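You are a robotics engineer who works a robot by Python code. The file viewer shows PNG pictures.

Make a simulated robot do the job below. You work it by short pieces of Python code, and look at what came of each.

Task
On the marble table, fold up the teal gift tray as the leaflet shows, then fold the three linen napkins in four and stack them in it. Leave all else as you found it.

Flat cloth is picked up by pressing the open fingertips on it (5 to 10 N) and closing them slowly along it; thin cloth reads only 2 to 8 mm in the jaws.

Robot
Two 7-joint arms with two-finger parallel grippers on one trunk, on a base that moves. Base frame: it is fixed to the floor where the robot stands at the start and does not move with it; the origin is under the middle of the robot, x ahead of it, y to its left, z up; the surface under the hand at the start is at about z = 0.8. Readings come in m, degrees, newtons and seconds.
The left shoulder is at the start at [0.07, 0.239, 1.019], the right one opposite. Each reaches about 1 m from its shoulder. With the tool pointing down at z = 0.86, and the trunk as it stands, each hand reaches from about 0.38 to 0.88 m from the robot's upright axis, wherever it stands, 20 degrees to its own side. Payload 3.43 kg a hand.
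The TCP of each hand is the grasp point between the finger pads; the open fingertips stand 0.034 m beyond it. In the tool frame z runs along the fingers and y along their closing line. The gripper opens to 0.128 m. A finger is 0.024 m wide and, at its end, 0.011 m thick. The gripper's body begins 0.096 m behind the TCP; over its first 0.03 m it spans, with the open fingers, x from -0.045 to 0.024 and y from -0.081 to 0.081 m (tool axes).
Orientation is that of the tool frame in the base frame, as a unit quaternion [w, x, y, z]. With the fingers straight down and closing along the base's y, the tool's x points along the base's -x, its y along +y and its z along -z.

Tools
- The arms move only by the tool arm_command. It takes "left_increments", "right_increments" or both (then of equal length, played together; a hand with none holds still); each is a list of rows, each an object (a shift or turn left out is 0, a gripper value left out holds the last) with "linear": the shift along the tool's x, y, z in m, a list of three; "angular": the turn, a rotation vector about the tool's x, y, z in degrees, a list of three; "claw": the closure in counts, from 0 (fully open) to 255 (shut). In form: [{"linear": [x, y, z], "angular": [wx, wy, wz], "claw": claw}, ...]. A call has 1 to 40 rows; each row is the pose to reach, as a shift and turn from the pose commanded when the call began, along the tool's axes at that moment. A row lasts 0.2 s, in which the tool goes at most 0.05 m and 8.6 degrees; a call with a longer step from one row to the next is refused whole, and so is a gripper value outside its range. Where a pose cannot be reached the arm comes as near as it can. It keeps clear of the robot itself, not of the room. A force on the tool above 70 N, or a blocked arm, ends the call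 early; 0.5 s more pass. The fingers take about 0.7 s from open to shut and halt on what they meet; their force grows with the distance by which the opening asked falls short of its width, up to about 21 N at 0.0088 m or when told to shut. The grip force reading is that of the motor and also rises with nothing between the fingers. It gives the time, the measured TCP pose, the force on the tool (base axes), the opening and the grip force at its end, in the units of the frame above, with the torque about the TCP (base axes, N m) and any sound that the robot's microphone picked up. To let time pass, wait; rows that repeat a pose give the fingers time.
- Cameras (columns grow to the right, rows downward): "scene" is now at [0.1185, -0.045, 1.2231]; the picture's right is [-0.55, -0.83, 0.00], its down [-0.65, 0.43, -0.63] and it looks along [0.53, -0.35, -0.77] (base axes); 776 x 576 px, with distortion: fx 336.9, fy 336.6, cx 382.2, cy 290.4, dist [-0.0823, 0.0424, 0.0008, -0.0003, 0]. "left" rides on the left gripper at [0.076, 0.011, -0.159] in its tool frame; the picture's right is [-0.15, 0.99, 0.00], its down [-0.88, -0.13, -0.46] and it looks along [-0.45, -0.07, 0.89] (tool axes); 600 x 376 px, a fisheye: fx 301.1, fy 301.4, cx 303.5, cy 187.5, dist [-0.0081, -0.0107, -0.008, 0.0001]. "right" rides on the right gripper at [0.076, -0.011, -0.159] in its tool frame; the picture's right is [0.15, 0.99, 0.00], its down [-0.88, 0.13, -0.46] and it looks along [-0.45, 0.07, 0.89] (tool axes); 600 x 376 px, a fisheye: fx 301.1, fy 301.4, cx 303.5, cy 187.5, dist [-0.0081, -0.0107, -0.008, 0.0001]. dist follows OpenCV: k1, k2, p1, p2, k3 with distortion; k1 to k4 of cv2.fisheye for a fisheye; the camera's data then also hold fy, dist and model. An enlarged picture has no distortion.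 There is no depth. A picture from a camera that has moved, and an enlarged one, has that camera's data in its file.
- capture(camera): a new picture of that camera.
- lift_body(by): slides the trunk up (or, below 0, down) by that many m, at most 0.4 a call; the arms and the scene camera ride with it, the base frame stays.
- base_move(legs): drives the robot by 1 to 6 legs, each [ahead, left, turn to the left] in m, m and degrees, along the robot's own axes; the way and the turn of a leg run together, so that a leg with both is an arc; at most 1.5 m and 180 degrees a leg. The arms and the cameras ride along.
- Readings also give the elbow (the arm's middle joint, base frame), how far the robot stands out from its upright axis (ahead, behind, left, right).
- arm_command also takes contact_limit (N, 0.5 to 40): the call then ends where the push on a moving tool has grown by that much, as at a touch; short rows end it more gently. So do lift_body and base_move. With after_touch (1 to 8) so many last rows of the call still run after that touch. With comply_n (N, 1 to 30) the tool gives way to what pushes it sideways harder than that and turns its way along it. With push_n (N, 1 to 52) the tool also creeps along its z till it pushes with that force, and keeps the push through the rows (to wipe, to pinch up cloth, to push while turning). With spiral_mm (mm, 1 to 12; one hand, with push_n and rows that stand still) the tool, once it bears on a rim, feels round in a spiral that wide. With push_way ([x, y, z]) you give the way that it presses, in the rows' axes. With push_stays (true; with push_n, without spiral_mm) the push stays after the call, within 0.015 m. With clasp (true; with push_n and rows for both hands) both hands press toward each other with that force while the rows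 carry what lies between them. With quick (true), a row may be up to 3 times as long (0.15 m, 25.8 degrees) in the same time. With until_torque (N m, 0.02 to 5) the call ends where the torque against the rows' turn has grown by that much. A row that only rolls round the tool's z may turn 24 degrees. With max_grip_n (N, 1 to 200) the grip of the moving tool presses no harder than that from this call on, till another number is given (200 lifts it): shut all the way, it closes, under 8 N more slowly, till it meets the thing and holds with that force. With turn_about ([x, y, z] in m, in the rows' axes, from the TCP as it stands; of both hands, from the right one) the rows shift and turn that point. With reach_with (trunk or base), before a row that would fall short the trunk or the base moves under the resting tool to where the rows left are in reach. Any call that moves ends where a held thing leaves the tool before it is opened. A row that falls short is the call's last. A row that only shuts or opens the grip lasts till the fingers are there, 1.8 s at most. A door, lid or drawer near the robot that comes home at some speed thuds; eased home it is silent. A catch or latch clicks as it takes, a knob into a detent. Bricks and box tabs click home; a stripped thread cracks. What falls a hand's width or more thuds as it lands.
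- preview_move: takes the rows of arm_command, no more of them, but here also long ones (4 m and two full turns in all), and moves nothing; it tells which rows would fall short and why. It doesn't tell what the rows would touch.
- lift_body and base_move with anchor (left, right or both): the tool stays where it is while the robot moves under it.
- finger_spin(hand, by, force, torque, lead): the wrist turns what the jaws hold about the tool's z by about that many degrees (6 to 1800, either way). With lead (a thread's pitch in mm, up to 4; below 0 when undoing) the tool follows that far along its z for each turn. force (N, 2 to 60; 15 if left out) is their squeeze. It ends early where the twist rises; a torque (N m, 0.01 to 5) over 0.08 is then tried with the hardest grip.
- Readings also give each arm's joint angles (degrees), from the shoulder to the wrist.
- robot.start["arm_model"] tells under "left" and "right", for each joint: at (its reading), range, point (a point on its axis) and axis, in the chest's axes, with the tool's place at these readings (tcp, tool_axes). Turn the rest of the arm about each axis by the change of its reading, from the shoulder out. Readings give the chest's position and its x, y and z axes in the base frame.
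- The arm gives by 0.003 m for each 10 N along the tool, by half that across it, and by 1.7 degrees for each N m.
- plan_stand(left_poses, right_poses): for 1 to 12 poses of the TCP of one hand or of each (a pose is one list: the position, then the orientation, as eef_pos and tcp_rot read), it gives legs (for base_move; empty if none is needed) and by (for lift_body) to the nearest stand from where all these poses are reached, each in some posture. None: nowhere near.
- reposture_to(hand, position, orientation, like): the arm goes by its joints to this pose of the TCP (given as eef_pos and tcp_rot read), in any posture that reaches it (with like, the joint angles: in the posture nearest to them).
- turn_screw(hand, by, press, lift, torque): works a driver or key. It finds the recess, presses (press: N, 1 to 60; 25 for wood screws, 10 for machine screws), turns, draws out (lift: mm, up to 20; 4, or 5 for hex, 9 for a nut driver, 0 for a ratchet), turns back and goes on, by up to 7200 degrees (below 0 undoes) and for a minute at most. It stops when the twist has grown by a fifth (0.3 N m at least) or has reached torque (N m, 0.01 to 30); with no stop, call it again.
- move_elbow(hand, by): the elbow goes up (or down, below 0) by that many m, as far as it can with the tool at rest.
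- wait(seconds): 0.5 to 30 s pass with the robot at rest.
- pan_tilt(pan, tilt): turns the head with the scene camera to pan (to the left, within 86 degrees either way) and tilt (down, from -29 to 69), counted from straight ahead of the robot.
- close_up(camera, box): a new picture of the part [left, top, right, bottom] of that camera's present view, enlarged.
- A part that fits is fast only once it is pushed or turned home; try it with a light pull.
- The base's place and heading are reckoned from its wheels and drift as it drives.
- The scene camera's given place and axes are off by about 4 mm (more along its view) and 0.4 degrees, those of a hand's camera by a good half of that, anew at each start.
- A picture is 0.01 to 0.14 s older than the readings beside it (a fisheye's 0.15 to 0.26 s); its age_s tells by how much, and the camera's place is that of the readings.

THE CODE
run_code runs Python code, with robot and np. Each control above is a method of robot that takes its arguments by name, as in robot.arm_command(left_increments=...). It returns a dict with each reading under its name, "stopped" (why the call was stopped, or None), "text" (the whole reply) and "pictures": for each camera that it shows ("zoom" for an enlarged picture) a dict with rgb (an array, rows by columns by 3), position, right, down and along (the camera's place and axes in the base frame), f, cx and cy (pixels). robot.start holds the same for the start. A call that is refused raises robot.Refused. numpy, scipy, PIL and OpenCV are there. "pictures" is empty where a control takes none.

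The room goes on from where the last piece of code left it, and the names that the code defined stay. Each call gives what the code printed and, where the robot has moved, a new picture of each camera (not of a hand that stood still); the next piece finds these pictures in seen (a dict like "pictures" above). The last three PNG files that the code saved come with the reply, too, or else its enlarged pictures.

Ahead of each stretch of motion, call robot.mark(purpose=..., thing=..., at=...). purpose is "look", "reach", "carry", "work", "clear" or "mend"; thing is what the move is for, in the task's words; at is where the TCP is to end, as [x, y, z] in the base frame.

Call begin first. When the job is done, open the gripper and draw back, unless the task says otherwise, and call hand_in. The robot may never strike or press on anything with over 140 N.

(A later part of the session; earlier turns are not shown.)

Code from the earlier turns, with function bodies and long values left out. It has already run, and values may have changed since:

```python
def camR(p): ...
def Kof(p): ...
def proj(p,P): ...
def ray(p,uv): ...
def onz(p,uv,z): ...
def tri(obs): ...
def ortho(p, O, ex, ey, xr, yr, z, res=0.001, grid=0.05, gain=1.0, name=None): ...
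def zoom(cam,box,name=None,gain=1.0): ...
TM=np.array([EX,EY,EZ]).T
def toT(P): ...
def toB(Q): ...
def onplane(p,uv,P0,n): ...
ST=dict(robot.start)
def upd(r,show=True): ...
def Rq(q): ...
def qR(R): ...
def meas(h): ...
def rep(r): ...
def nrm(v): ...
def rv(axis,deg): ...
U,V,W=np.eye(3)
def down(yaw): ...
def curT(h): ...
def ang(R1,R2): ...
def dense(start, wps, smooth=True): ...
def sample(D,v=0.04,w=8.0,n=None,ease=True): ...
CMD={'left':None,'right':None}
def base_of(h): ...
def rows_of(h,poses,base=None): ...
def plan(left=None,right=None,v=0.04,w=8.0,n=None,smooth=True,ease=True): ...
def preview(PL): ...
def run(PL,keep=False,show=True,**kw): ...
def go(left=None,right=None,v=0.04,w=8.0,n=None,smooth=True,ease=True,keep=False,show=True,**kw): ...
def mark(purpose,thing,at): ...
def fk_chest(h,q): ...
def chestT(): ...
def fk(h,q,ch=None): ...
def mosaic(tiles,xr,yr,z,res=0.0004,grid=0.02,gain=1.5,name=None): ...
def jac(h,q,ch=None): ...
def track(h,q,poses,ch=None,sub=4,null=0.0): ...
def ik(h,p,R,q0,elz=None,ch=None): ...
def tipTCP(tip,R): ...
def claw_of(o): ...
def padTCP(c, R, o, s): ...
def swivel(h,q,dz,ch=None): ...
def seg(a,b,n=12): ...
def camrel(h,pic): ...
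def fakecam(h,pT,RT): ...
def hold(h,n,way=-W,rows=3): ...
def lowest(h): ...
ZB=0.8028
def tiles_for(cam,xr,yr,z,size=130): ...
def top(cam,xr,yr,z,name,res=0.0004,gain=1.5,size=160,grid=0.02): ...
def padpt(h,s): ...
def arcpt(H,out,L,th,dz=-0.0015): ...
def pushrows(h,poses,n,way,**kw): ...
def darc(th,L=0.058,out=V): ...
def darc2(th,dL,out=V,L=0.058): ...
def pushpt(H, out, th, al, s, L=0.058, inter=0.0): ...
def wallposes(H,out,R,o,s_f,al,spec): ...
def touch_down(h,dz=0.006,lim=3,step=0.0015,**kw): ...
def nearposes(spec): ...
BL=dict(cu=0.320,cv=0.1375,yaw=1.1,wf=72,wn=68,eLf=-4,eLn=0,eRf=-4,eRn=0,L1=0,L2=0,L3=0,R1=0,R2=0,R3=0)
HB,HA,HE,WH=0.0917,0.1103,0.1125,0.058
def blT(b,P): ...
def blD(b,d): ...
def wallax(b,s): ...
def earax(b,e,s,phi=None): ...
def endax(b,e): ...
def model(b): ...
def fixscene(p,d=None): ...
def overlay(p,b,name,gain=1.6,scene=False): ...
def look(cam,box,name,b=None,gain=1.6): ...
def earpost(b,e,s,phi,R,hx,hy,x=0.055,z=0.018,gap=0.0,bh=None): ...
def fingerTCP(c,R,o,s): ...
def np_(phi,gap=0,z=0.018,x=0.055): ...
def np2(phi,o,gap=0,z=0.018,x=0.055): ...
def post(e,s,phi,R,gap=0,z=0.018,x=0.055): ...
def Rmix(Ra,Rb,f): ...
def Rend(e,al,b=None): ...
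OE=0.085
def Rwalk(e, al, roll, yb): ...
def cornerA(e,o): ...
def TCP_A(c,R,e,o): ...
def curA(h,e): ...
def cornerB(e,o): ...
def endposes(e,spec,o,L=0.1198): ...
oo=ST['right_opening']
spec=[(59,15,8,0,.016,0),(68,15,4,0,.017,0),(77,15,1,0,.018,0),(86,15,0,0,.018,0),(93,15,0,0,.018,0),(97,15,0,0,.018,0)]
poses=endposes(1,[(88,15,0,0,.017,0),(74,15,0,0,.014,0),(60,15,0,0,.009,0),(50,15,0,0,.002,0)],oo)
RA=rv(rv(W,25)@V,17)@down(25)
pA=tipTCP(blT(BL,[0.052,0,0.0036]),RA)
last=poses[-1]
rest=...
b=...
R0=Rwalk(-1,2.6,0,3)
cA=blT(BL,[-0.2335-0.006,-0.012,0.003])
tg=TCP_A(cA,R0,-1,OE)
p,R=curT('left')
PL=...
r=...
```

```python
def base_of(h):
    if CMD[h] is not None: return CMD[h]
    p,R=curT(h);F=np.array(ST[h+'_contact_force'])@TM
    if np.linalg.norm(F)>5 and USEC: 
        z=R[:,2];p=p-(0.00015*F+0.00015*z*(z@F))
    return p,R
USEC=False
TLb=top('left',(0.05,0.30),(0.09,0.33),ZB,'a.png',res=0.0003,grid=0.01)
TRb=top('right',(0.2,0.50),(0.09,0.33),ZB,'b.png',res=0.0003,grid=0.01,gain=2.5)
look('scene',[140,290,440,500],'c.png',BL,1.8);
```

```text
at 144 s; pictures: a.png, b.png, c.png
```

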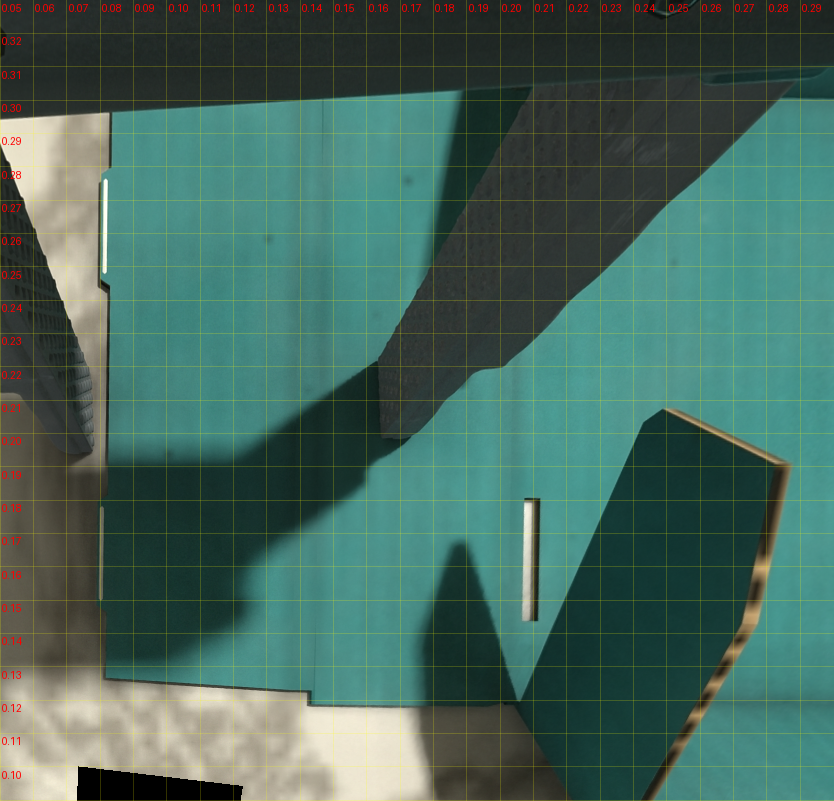

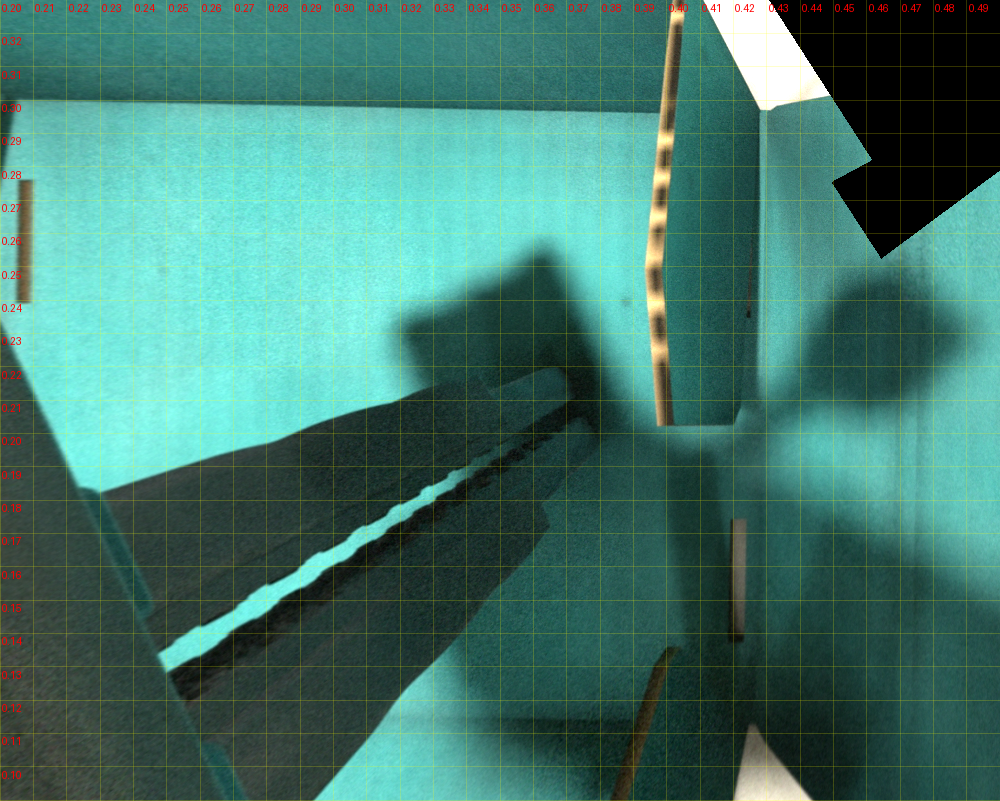

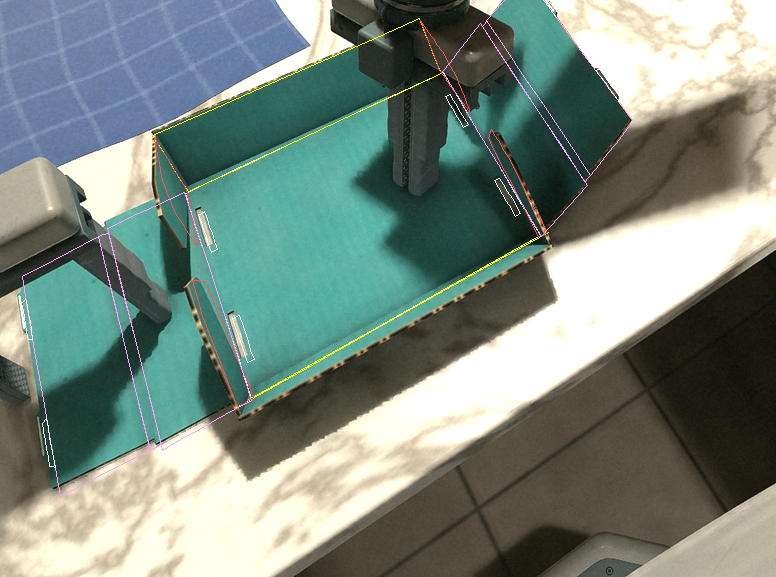

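```python
BL.update(cu=0.3155,cv=0.2075,yaw=-1.2)
udir=blD(BL,U)
p,R=curT('left');CMD['left']=None
mark('work','teal gift tray: fold up the left end wall',p+[0.005,0,0])
r=pushrows('left',[(p+[0,0,0.0033],R),(p+udir*0.003+[0,0,0.0033],R),(p+udir*0.006+[0,0,0.003],R)]+[(p+udir*0.007+[0,0,0.003],R)]*3,10,udir)
print(curA('left',-1),lowest('left'))
F=np.array(r['left_contact_force'])@TM
if F[0]<-6 and lowest('left')[1]<0.8012 and F[2]<6:
    p0,R0=curT('left');A0=curA('left',-1);oo=ST['left_opening']
    poses=[]
    for th,ro in[(1,0),(3,0),(5.5,1),(7.5,4),(9,8),(10,12),(10.7,16),(11,19),(11,20)]:
        R=rv(udir,-ro)@R0;poses.append((TCP_A(A0+darc2(th,0,-udir,0.121),R,-1,oo),R))
    mark('work','teal gift tray: fold up the left end wall',poses[-1][0])
    r=pushrows('left',poses,10,udir);print(curA('left',-1),lowest('left'))
    b=dict(BL);b.update(L1=7,L2=4,L3=4)
    look('left',[280,80,440,240],'a.png',b,1.8)
    p,R=curT('left');oo=ST['left_opening']
    print('B now',p+R@cornerB(-1,oo),'nominal',pushpt(blT(BL,[-HE,0.0105,0]),-udir,11,2.4,0.008,L=0.1198))
```

```text
t 145.4 stopped: None
  l T [0.1232 0.2075 0.8357] x [ 0.04 -1.    0.  ] z [ 0.03  0.   -1.  ] F [-8.4  1.   7.3] M [ 0.06  0.17 -0.07] open 0.0854 g 1.4 
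     q [79.6, 39.4, -98.4, 119.8, 75.5, -79.5, 83.6] elb [-0.21  0.12  1.13]
  r T [0.3746 0.2079 0.8386] x [ 0.87  0.4  -0.3 ] z [-0.27 -0.12 -0.96] F [ 5.  -3.4 25.5] M [-0.14 -0.23  0.01] open 0.0049 g 0.0 
     q [68.4, 38.1, -83.7, 114.8, -97.7, 76.9, 140.6] elb [0.76 0.13 1.07]
  > left joints allow a turn about the tool's z of: [260.0, -90.0]
[0.082  0.1938 0.8005] [np.float64(0.8029285393719504), np.float64(0.8002252011510071)]
at 145 s; pictures: scene, left
```

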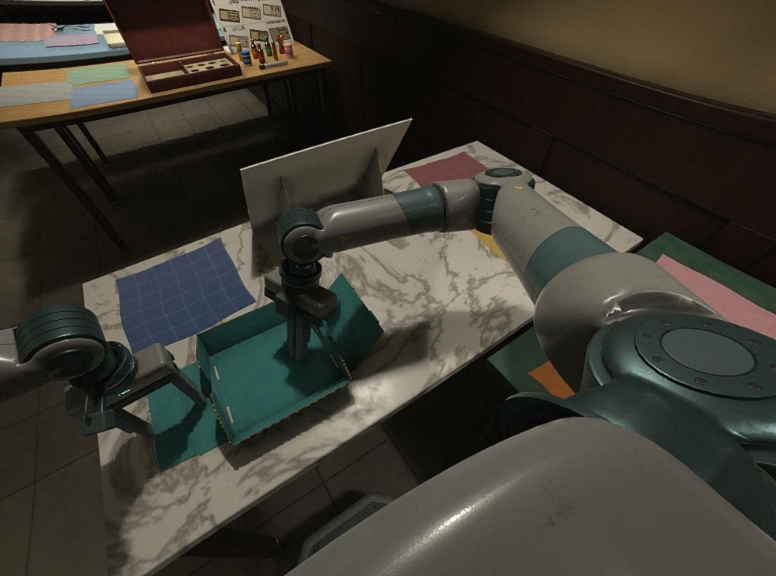

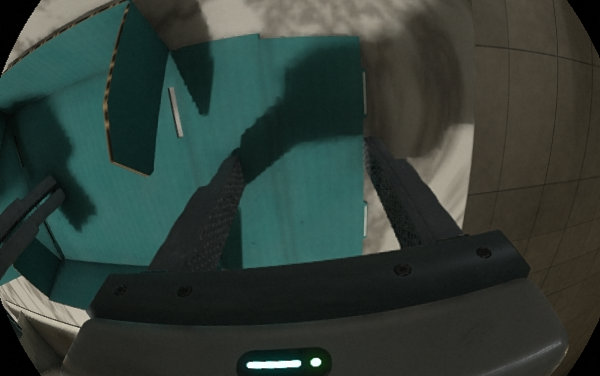

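```python
p0,R0=curT('left');A0=curA('left',-1);oo=ST['left_opening'];CMD['left']=None
off=np.array([0,0,0.0017])+udir*0.0015
poses=[(p0+off,R0)]*3
for th,ro in[(1,0),(3,0),(5.5,1),(7.5,4),(9,8),(10,12),(10.7,16),(11,19),(11,20)]:
    R=rv(udir,-ro)@R0;poses.append((TCP_A(A0+off+darc2(th,0,-udir,0.121),R,-1,oo),R))
mark('work','teal gift tray: fold up the left end wall',poses[-1][0])
r=pushrows('left',poses,10,udir);print(curA('left',-1),lowest('left'))
b=dict(BL);b.update(L1=7,L2=4,L3=4)
look('left',[280,80,440,240],'a.png',b,1.8)
p,R=curT('left');oo=ST['left_opening']
print('B now',p+R@cornerB(-1,oo),'nominal',pushpt(blT(BL,[-HE,0.0105,0]),-udir,11,2.4,0.008,L=0.1198))
```

```text
t 148.3 stopped: None
  l T [0.1267 0.2185 0.8512] x [ 0.04 -0.94  0.35] z [ 0.02 -0.35 -0.94] F [-8.8 -0.2  1.5] M [ 0.15  0.21 -0.2 ] open 0.0868 g 3.9 
     q [80.0, 34.4, -95.5, 102.3, 98.5, -87.7, 69.2] elb [-0.17  0.15  1.13]
  r T [0.3747 0.208  0.8386] x [ 0.87  0.4  -0.3 ] z [-0.27 -0.12 -0.96] F [ 5.2 -3.7 25.5] M [-0.1  -0.24  0.01] open 0.0049 g 0.1 
     q [68.4, 38.1, -83.7, 114.9, -97.7, 76.9, 140.7] elb [0.76 0.13 1.07]
  > left joints allow a turn about the tool's z of: [240.0, -100.0]
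[0.0845 0.1935 0.8232] [np.float64(0.8153453511543911), np.float64(0.8149101115914827)]
B now [0.0835 0.216  0.815 ] nominal [0.0855 0.2228 0.8149]
at 148 s; pictures: scene, left, a.png
```

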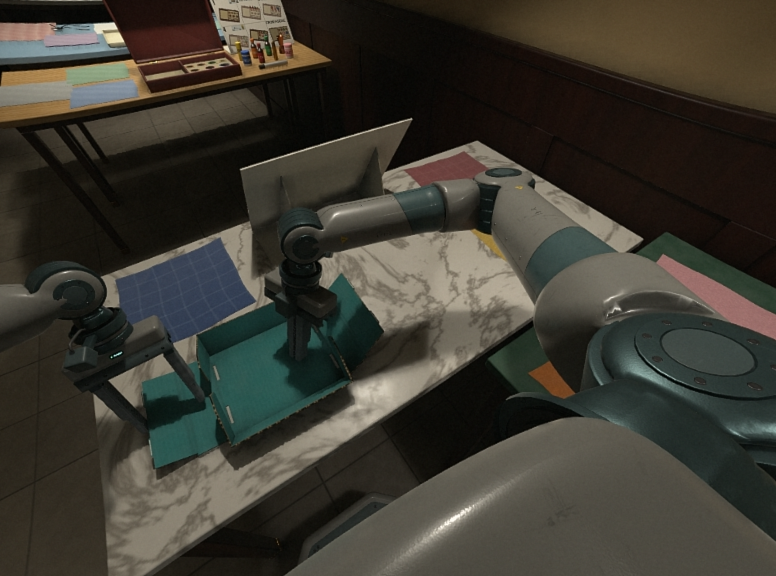

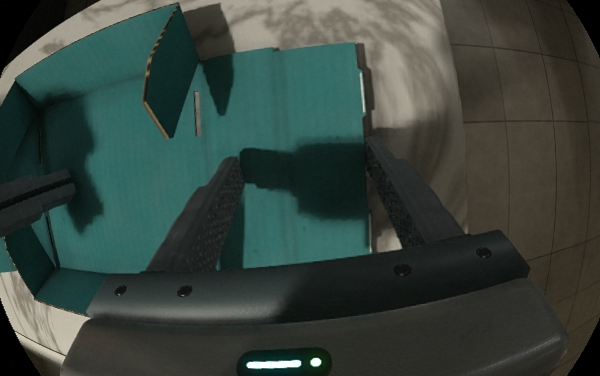

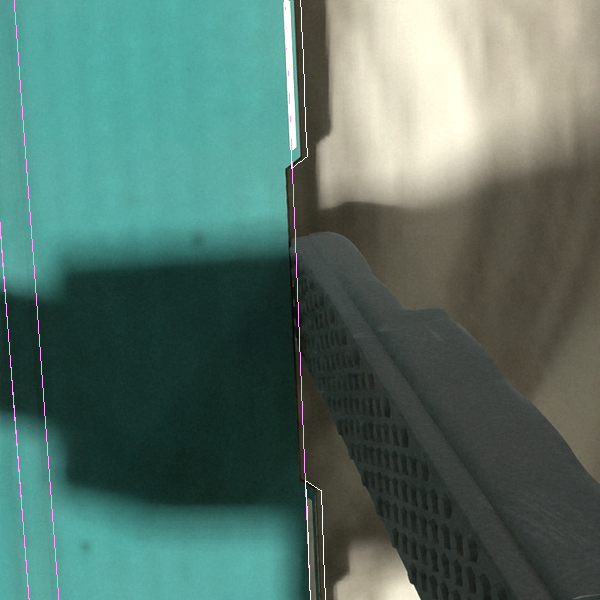

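```python
def endposes(e,spec,o,L=0.1198,b0=0.0105):
    out=[];ud=blD(BL,e*U)
    for th,al,ro,yb,s,i in spec:
        R=rv(W,BL['yaw']-e*yb)@rv(V,e*al)@rv(U,-ro)@down(90 if e>0 else 270)
        c=pushpt(blT(BL,[e*HE,b0,0]),ud,th,al,s,L=L,inter=i)
        out.append((c-R@cornerB(e,o),R))
    return out
spec=[(12,3,20,1,.008,0.0),(15,5,20,-1,.008,0.0),(20,8,20,-1,.008,0.0),(27,11,20,-1,.008,0.0),(35,13,18,-1,.010,0.0),(43,15,15,0,.012,0.0),(51,15,11,0,.014,0),
      (60,15,7,0,.016,0),(69,15,4,0,.017,0),(78,15,1,0,.018,0),(87,15,0,0,.018,0),(93,15,0,0,.018,0),(96,15,0,0,.018,0)]
CMD['left']=None
poses=endposes(-1,spec,oo,b0=0.004);print(poses[0][0]-curT('left')[0])
mark('work','teal gift tray: fold up the left end wall',poses[-1][0])
r=run({'left':poses},keep=True)
b=dict(BL);b.update(L1=89,L2=8,L3=6)
look('left',[150,0,450,270],'a.png',b,1.8)
poses=endposes(-1,[(87,14,0,0,.017,0),(73,12,0,0,.014,0),(59,10,0,0,.010,0),(48,8,0,0,.005,0),(42,7,0,0,.0,-0.003)],oo,b0=0.006)
mark('clear','teal gift tray: left end wall',poses[-1][0])
r=run({'left':poses},keep=True)
b=dict(BL);b.update(L1=43)
look('left',[150,0,450,270],'b.png',b,1.8)
look('right',[120,0,560,270],'c.png',BL,2.2);
```

```text
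[ 0.0005 -0.002   0.0041]
t 151.3 stopped: None
  l T [0.2457 0.2006 0.9501] x [-0.02 -1.   -0.  ] z [ 0.27 -0.01 -0.96] F [-1.9 -0.7 -0.1] M [ 0.03 -0.05  0.01] open 0.0851 g 0.7 
     q [85.3, 31.3, -87.7, 121.3, 86.9, -76.4, 87.8] elb [-0.15  0.16  1.17]
  r T [0.3748 0.208  0.8386] x [ 0.87  0.4  -0.3 ] z [-0.27 -0.12 -0.95] F [ 4.2 -3.3 25.5] M [-0.17 -0.11  0.  ] open 0.0049 g 0.0 
     q [68.4, 38.1, -83.6, 114.9, -97.6, 76.9, 140.7] elb [0.76 0.13 1.07]
  > left joints allow a turn about the tool's z of: [260.0, -80.0]
t 152.9 stopped: None
  l T [0.1504 0.2041 0.9206] x [-0.02 -1.    0.  ] z [ 0.14 -0.   -0.99] F [-0.1 -0.2 -0.3] M [ 0.06 -0.03  0.01] open 0.0847 g 0.1 
     q [85.3, 40.3, -91.7, 123.4, 85.4, -80.3, 81.1] elb [-0.21  0.13  1.17]
  r T [0.3748 0.208  0.8386] x [ 0.87  0.4  -0.3 ] z [-0.27 -0.12 -0.95] F [ 3.4 -3.5 25.3] M [-0.13 -0.15  0.01] open 0.0049 g 0.1 
     q [68.4, 38.1, -83.7, 114.9, -97.6, 76.9, 140.7] elb [0.76 0.13 1.07]
  > left joints allow a turn about the tool's z of: [250.0, -90.0]
at 153 s; pictures: scene, left, a.png, b.png, c.png
```

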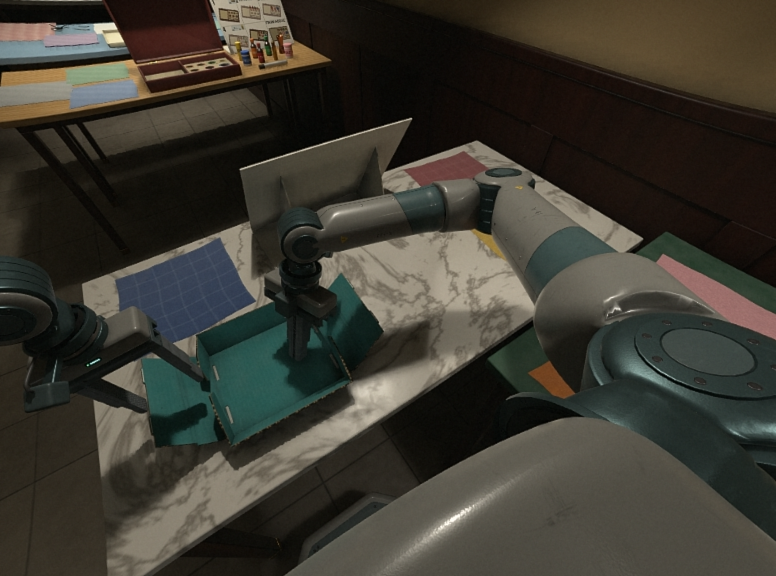

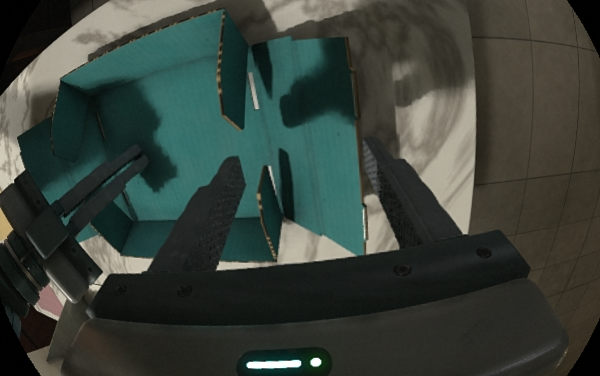

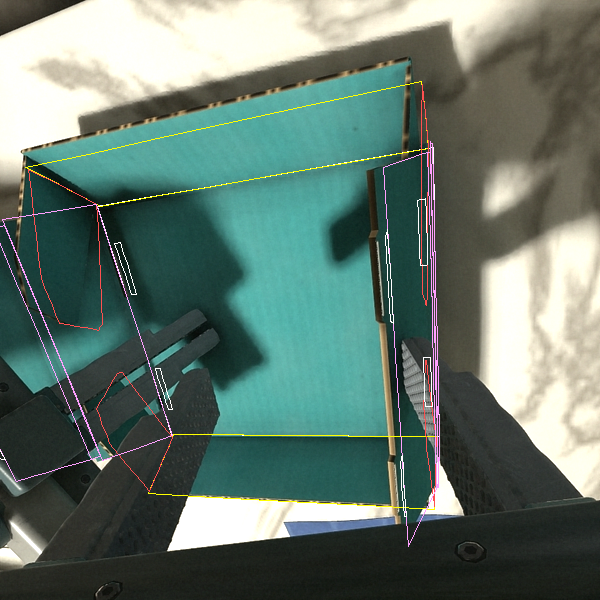

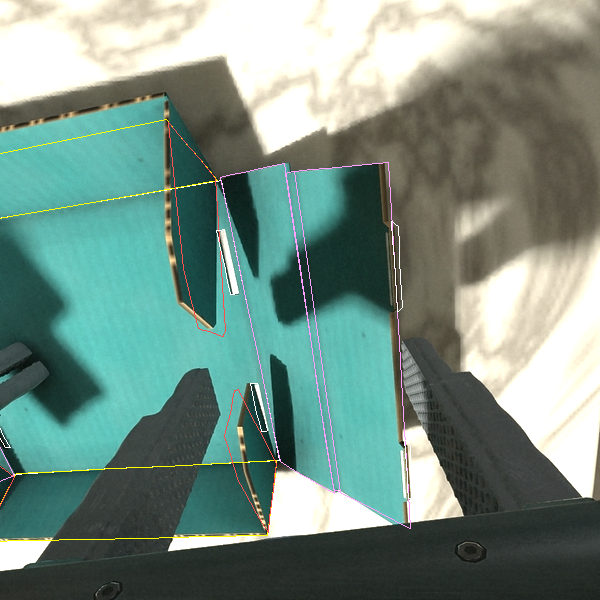

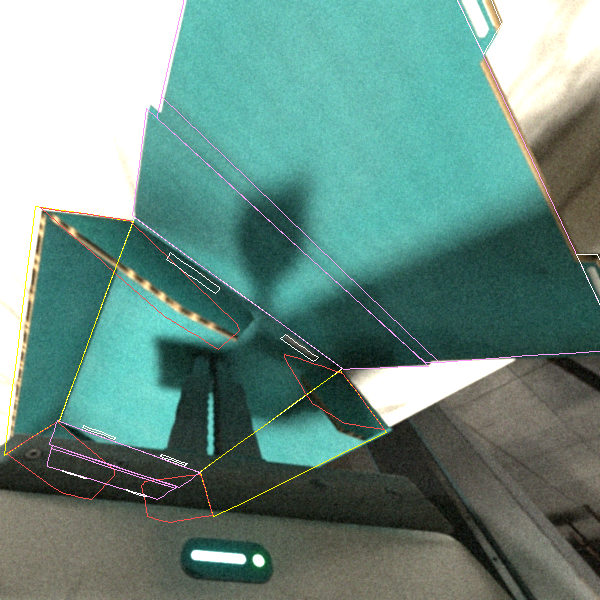

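```python
b=dict(BL);b.update(L1=43,wn=56,wf=66,eRn=88,eRf=85,eLn=90,eLf=86)
P1=look('left',[30,50,180,200],'a.png',b,2)
P2=look('scene',[290,280,390,390],'b.png',b,2.2)
P3=look('right',[330,110,520,260],'c.png',b,3)
```

```text
at 153 s; pictures: a.png, b.png, c.png
```

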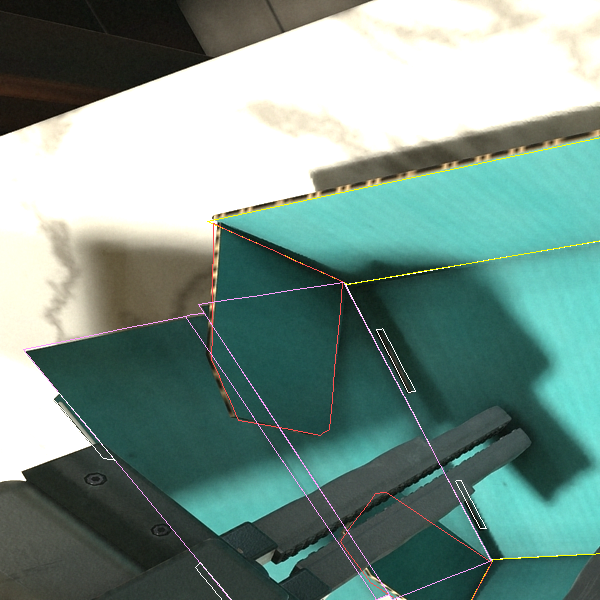

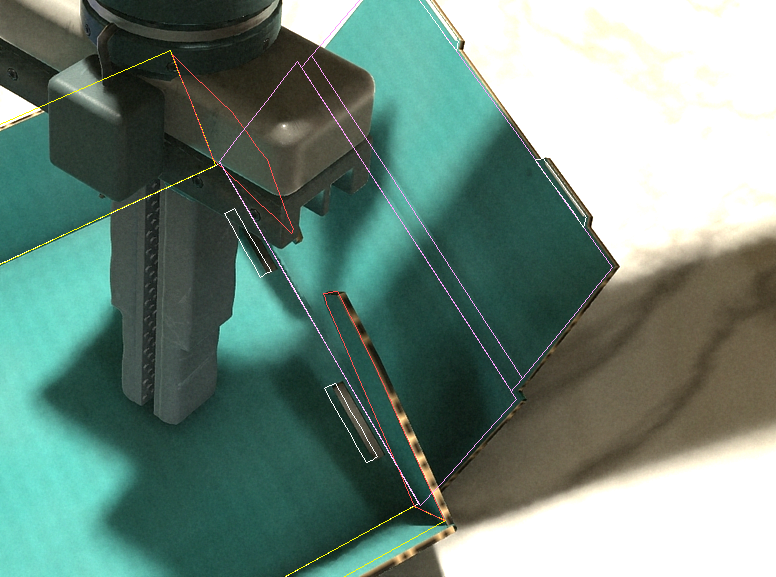

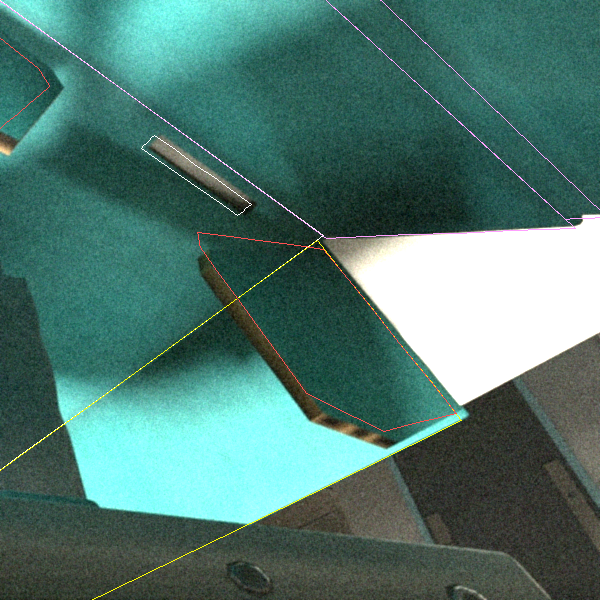

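```python
BL.update(L1=43,wn=56,wf=66,eRn=88,eRf=83,eLn=90,eLf=86)
USEC=True
Re=down(BL['yaw'])
def earhold(z,o,a): return (tipTCP(blT(BL,[a,0,z]),Re),Re,claw_of(o))
def Rroll(e,al): return rv(W,BL['yaw'])@rv(V,e*al)@down(90 if e>0 else 270)
FT=0.011
def innerTCP(e,d,z,R,o,back=False,b=None):
    # TCP so that the inner (-y) finger's bottom edge (pad side, or its back) is at depth d inside the end crease, height z over the base
    c=blT(b or BL,[e*(HE-d),0,z]);return c-0.034*R[:,2]+(o/2+(FT if back else 0))*R[:,1]
CMD['left']=None;CMD['right']=None
p,R=curT('right');pl,Rl_=curT('left')
R10=Rroll(-1,10);o1=0.04
tl=innerTCP(-1,-0.094,0.064,R10,o1,back=True)
PL=plan(right=[(p+[0,0,0.035],Rmix(R,Re,0.25),claw_of(0.03)),(earhold(0.092,0,0.07)[0],Rmix(R,Re,0.7),claw_of(0.1)),earhold(0.094,0.128,0.108),earhold(0.086,0.128,0.116)],
        left=[(pl+[-0.03,0,0.014],R10,claw_of(0.07)),(tl+[0.004,0,0.042],R10,claw_of(o1)),(tl+[-0.006,0,0.02],R10),(tl,R10)],v=0.03,w=7)
r=preview(PL)
print(track('right',ST['right_joint angles'],PL['right'])[-1])
if 'every row' in r['text']:
    mark('reach','teal gift tray: right ears, to hold the long walls upright',PL['right'][-1][0])
    r=run(PL)
    b=dict(BL)
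    look('right',[130,0,480,270],'a.png',b,2.2);look('scene',[130,260,420,480],'b.png',b,1.8)
    print(lowest('right'))
```

```text
7 rows: every row is in reach
(array([  61.0528,   34.1414,  -60.1258,  123.2365, -104.0358,  112.6806,  171.9473]), np.float64(2.2764575751208134e-13), array([0.7359, 0.1234, 1.0364]))
t 155.8 stopped: None
  l T [0.0727 0.2127 0.8944] x [-0.02 -1.   -0.  ] z [ 0.18 -0.   -0.98] F [-0.1 -0.3 -1. ] M [ 0.06 -0.05  0.01] open 0.0399 g 0.0 
     q [82.2, 51.7, -92.2, 122.6, 84.9, -76.1, 68.8] elb [-0.27  0.07  1.16]
  r T [0.4339 0.205  0.9194] x [ 1.   -0.02  0.  ] z [ 0. -0. -1.] F [-0.1  0.4  0.4] M [-0.09 -0.    0.01] open 0.1281 g 0.0 
     q [60.6, 34.3, -59.8, 124.2, -104.2, 113.0, 172.2] elb [0.74 0.12 1.03]
  > left joints allow a turn about the tool's z of: [240.0, -100.0]
  > right joints allow a turn about the tool's z of: [0.0, -340.0]
[np.float64(0.8851910960396415), np.float64(0.8855698260784396)]
at 156 s; pictures: scene, right, left, a.png, b.png
```

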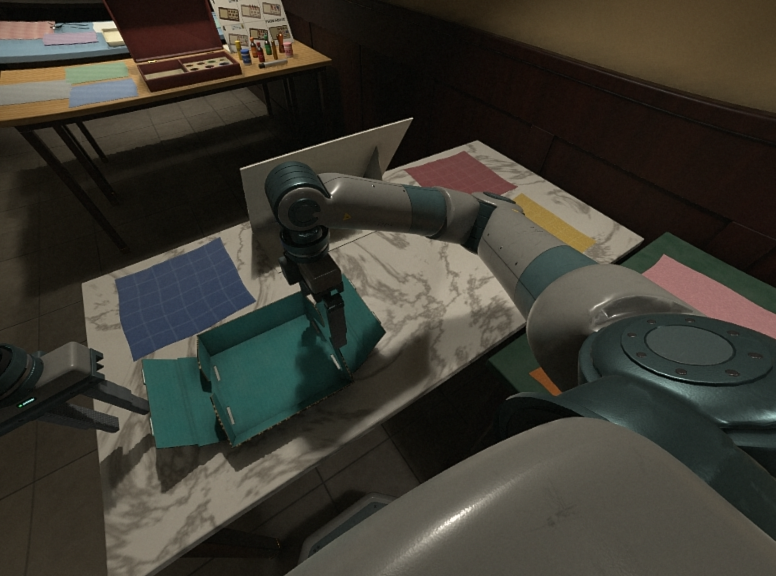

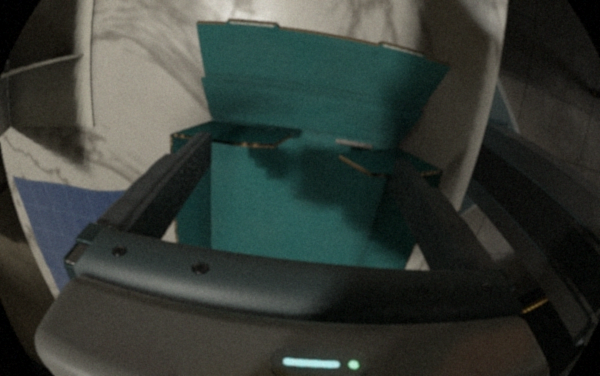

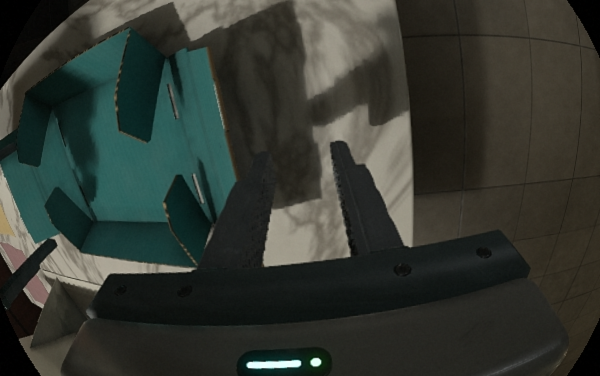

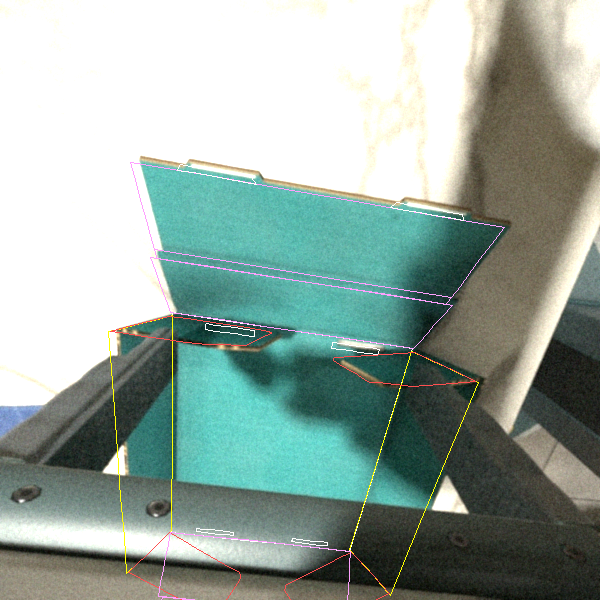

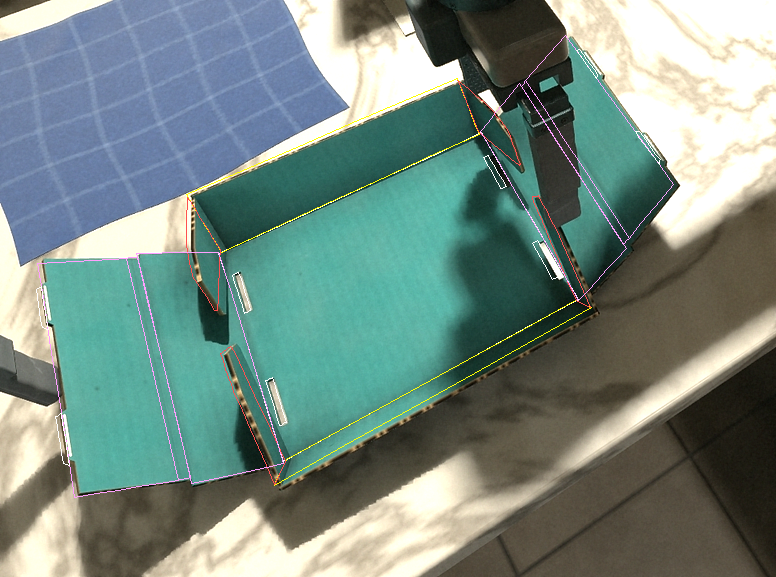

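```python
USEC=False;CMD['right']=None
def earhold(z,o,a,yaw=0): 
    R=down(BL['yaw']+yaw);return (tipTCP(blT(BL,[a,0,z]),R),R,claw_of(o))
poses=[earhold(*x) for x in[(0.079,0.122,0.116,0),(0.076,0.112,0.116,1),(0.073,0.100,0.115,2),(0.069,0.086,0.113,3),(0.064,0.072,0.110,4),(0.059,0.060,0.107,5),(0.055,0.053,0.104,6),(0.054,0.052,0.103,6)]]
PL={'right':poses}
r=preview(PL)
mark('work','teal gift tray: hold the long walls upright by the right ears',poses[-1][0])
r=run(PL);print(lowest('right'))
b=dict(BL);b.update(wn=87,wf=87,eRn=98,eRf=98)
look('right',[130,0,480,270],'a.png',b,2.2);look('scene',[130,260,420,480],'b.png',b,1.8);look('left',[0,20,260,280],'c.png',b,1.8);
```

```text
8 rows: every row is in reach
t 157.8 stopped: None
  l T [0.0722 0.2115 0.8944] x [-0.02 -1.   -0.  ] z [ 0.18 -0.   -0.98] F [-1.  -0.2 -0.4] M [ 0.05 -0.18  0.  ] open 0.0399 g 0.0 
     q [82.2, 51.6, -92.2, 122.4, 84.9, -76.0, 68.6] elb [-0.27  0.07  1.16]
  r T [0.4164 0.2045 0.8997] x [ 1.    0.08 -0.  ] z [-0.    0.01 -1.  ] F [-1.8 -4.7 22.7] M [ 0.1  -0.02 -0.09] open 0.0486 g 0.1 
     q [66.0, 35.1, -70.8, 123.2, -104.7, 104.0, 168.9] elb [0.74 0.13 1.06]
  > right joints allow a turn about the tool's z of: [0.0, -340.0]
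[np.float64(0.8658966711637436), np.float64(0.8653480997351722)]
at 158 s; pictures: scene, right, a.png, b.png, c.png
```

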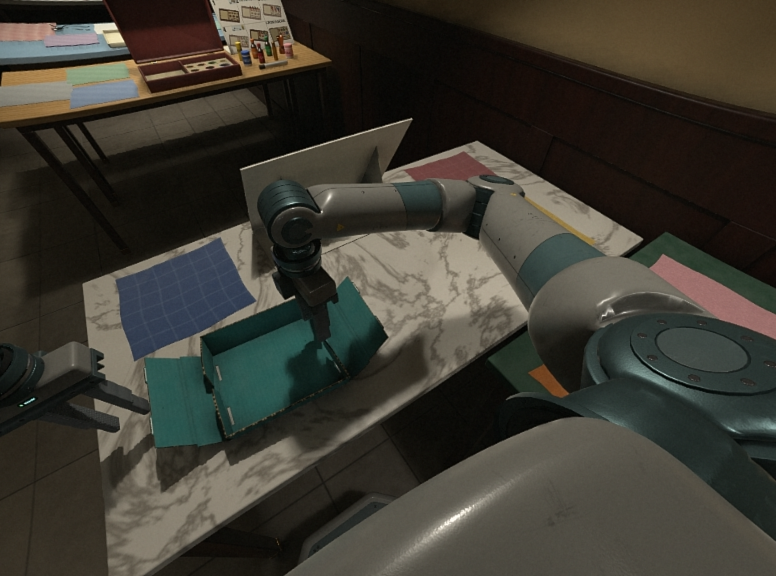

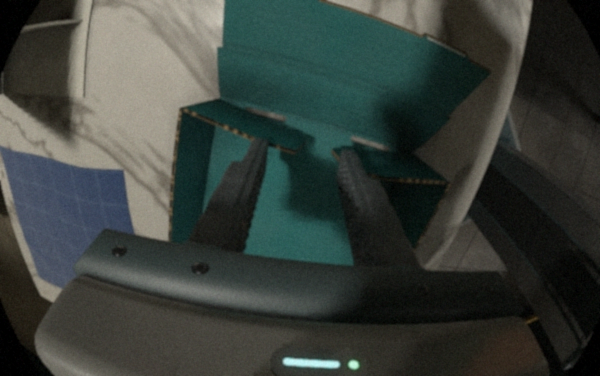

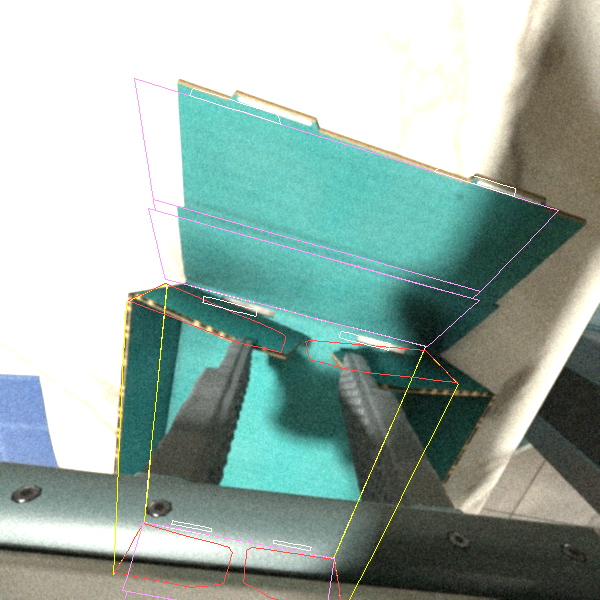

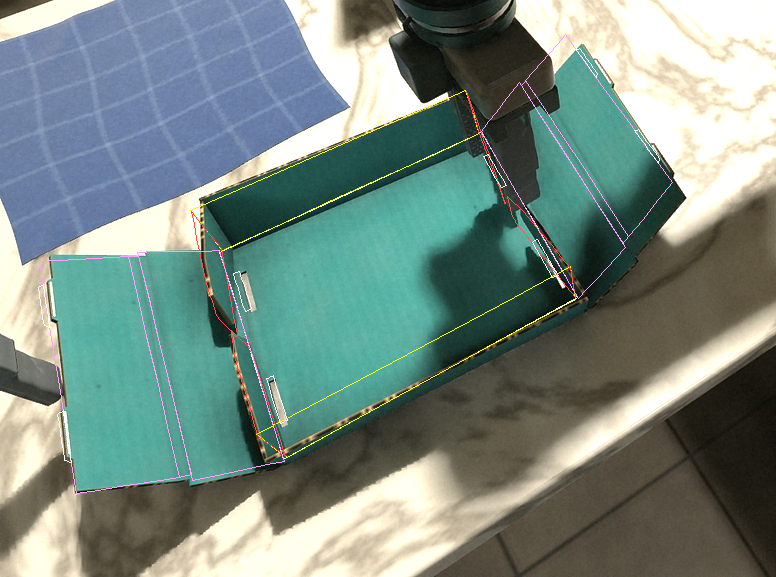

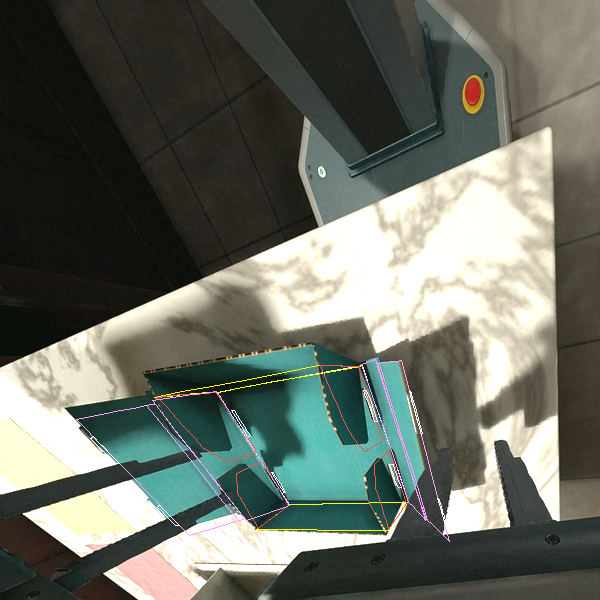

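```python
p,R=curT('right');CMD['right']=None
poses=[(p+[0,0,dz],R,claw_of(o)) for dz,o in[(0.002,0.044),(0.0,0.039),(-0.002,0.034),(-0.005,0.030),(-0.007,0.028),(-0.008,0.028)]]
mark('work','teal gift tray: hold the long walls upright by the right ears',p-[0,0,0.011])
r=run({'right':poses});print(lowest('right'))
TRb=top('right',(0.2,0.50),(0.07,0.33),ZB,'a.png',res=0.0003,grid=0.01,gain=2.5)
TLb=top('left',(0.15,0.45),(0.07,0.33),ZB,'b.png',res=0.0003,grid=0.01,gain=2,size=120)
```

```text
t 159.1 stopped: None
  l T [0.0724 0.2118 0.8946] x [-0.02 -1.   -0.  ] z [ 0.18 -0.   -0.98] F [-1.2 -0.4  0. ] M [ 0.11 -0.22  0.02] open 0.0399 g 0.1 
     q [82.2, 51.7, -92.2, 122.5, 84.9, -76.0, 68.7] elb [-0.27  0.07  1.16]
  r T [0.4168 0.2041 0.8896] x [1.   0.09 0.  ] z [ 0.    0.01 -1.  ] F [-1.6 -5.2 15.2] M [-0.02 -0.08 -0.05] open 0.0248 g 0.1 
     q [65.3, 35.0, -71.4, 122.9, -105.7, 103.7, 168.4] elb [0.74 0.13 1.06]
  > right joints allow a turn about the tool's z of: [0.0, -340.0]
[np.float64(0.8556532246077084), np.float64(0.8554489443364679)]
at 159 s; pictures: scene, right, a.png, b.png
```

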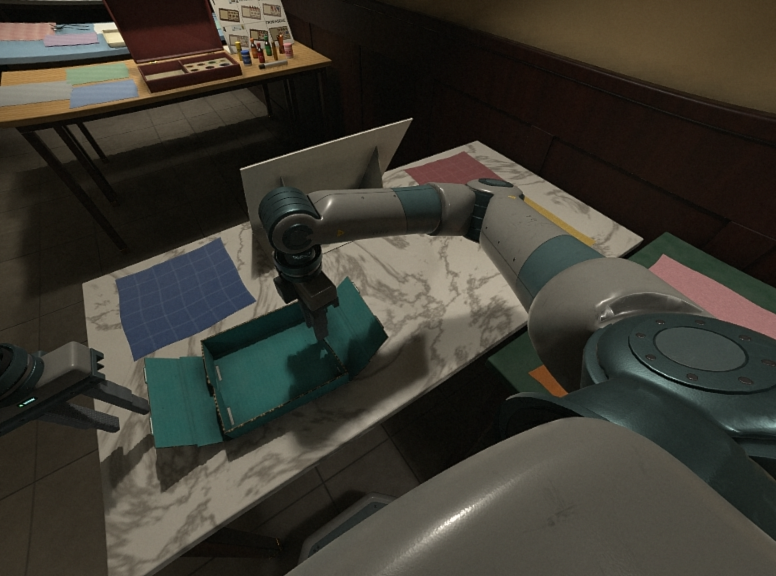

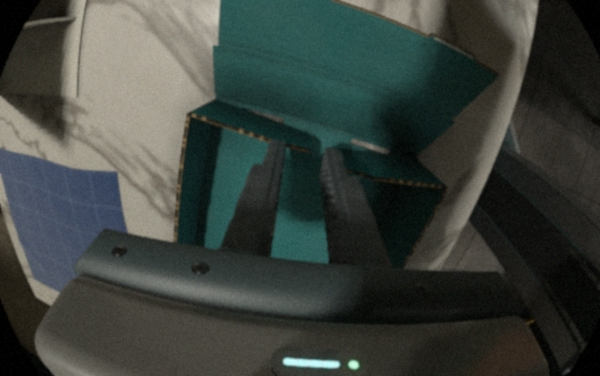

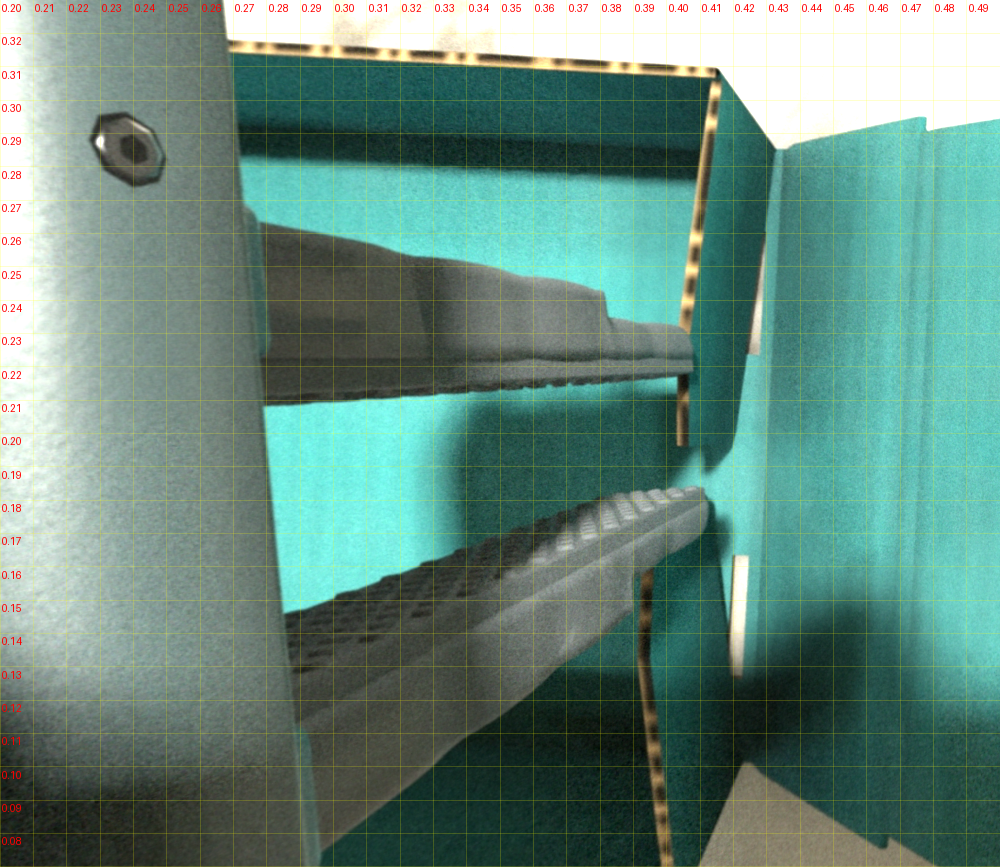

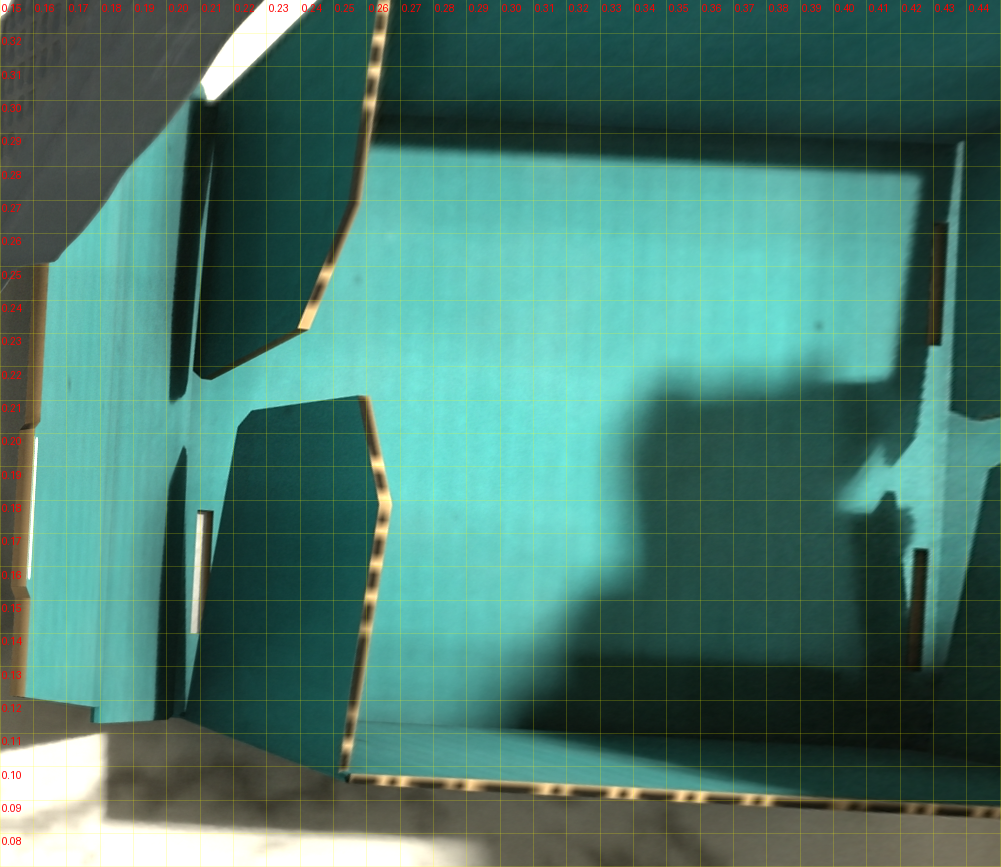

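```python
BL.update(cu=0.3187,cv=0.2006,yaw=-3.2,wn=80,wf=86,eRn=100,eRf=100,eLn=90,eLf=85)
r=hold('right',22,rows=3);print(lowest('right'))
look('right',[130,30,480,270],'a.png',BL,2.2);look('scene',[130,260,420,480],'b.png',BL,1.8);look('left',[20,20,260,280],'c.png',BL,1.8);
```

```text
t 159.9 stopped: None
  l T [0.0722 0.2117 0.8945] x [-0.02 -1.   -0.  ] z [ 0.18 -0.   -0.98] F [-1.  -0.2 -0.1] M [ 0.06 -0.18  0.01] open 0.0399 g 0.0 
     q [82.2, 51.6, -92.2, 122.4, 84.9, -76.0, 68.6] elb [-0.27  0.07  1.16]
  r T [0.4166 0.204  0.8884] x [ 1.    0.09 -0.  ] z [-0.    0.01 -1.  ] F [-2.4 -5.  19.2] M [ 0.01 -0.06 -0.06] open 0.0234 g 0.1 
     q [65.1, 35.1, -71.5, 122.9, -106.0, 103.5, 168.3] elb [0.74 0.13 1.05]
  > right joints allow a turn about the tool's z of: [10.0, -340.0]
[np.float64(0.8545160219181809), np.float64(0.8541920601609654)]
at 160 s; pictures: scene, a.png, b.png, c.png
```

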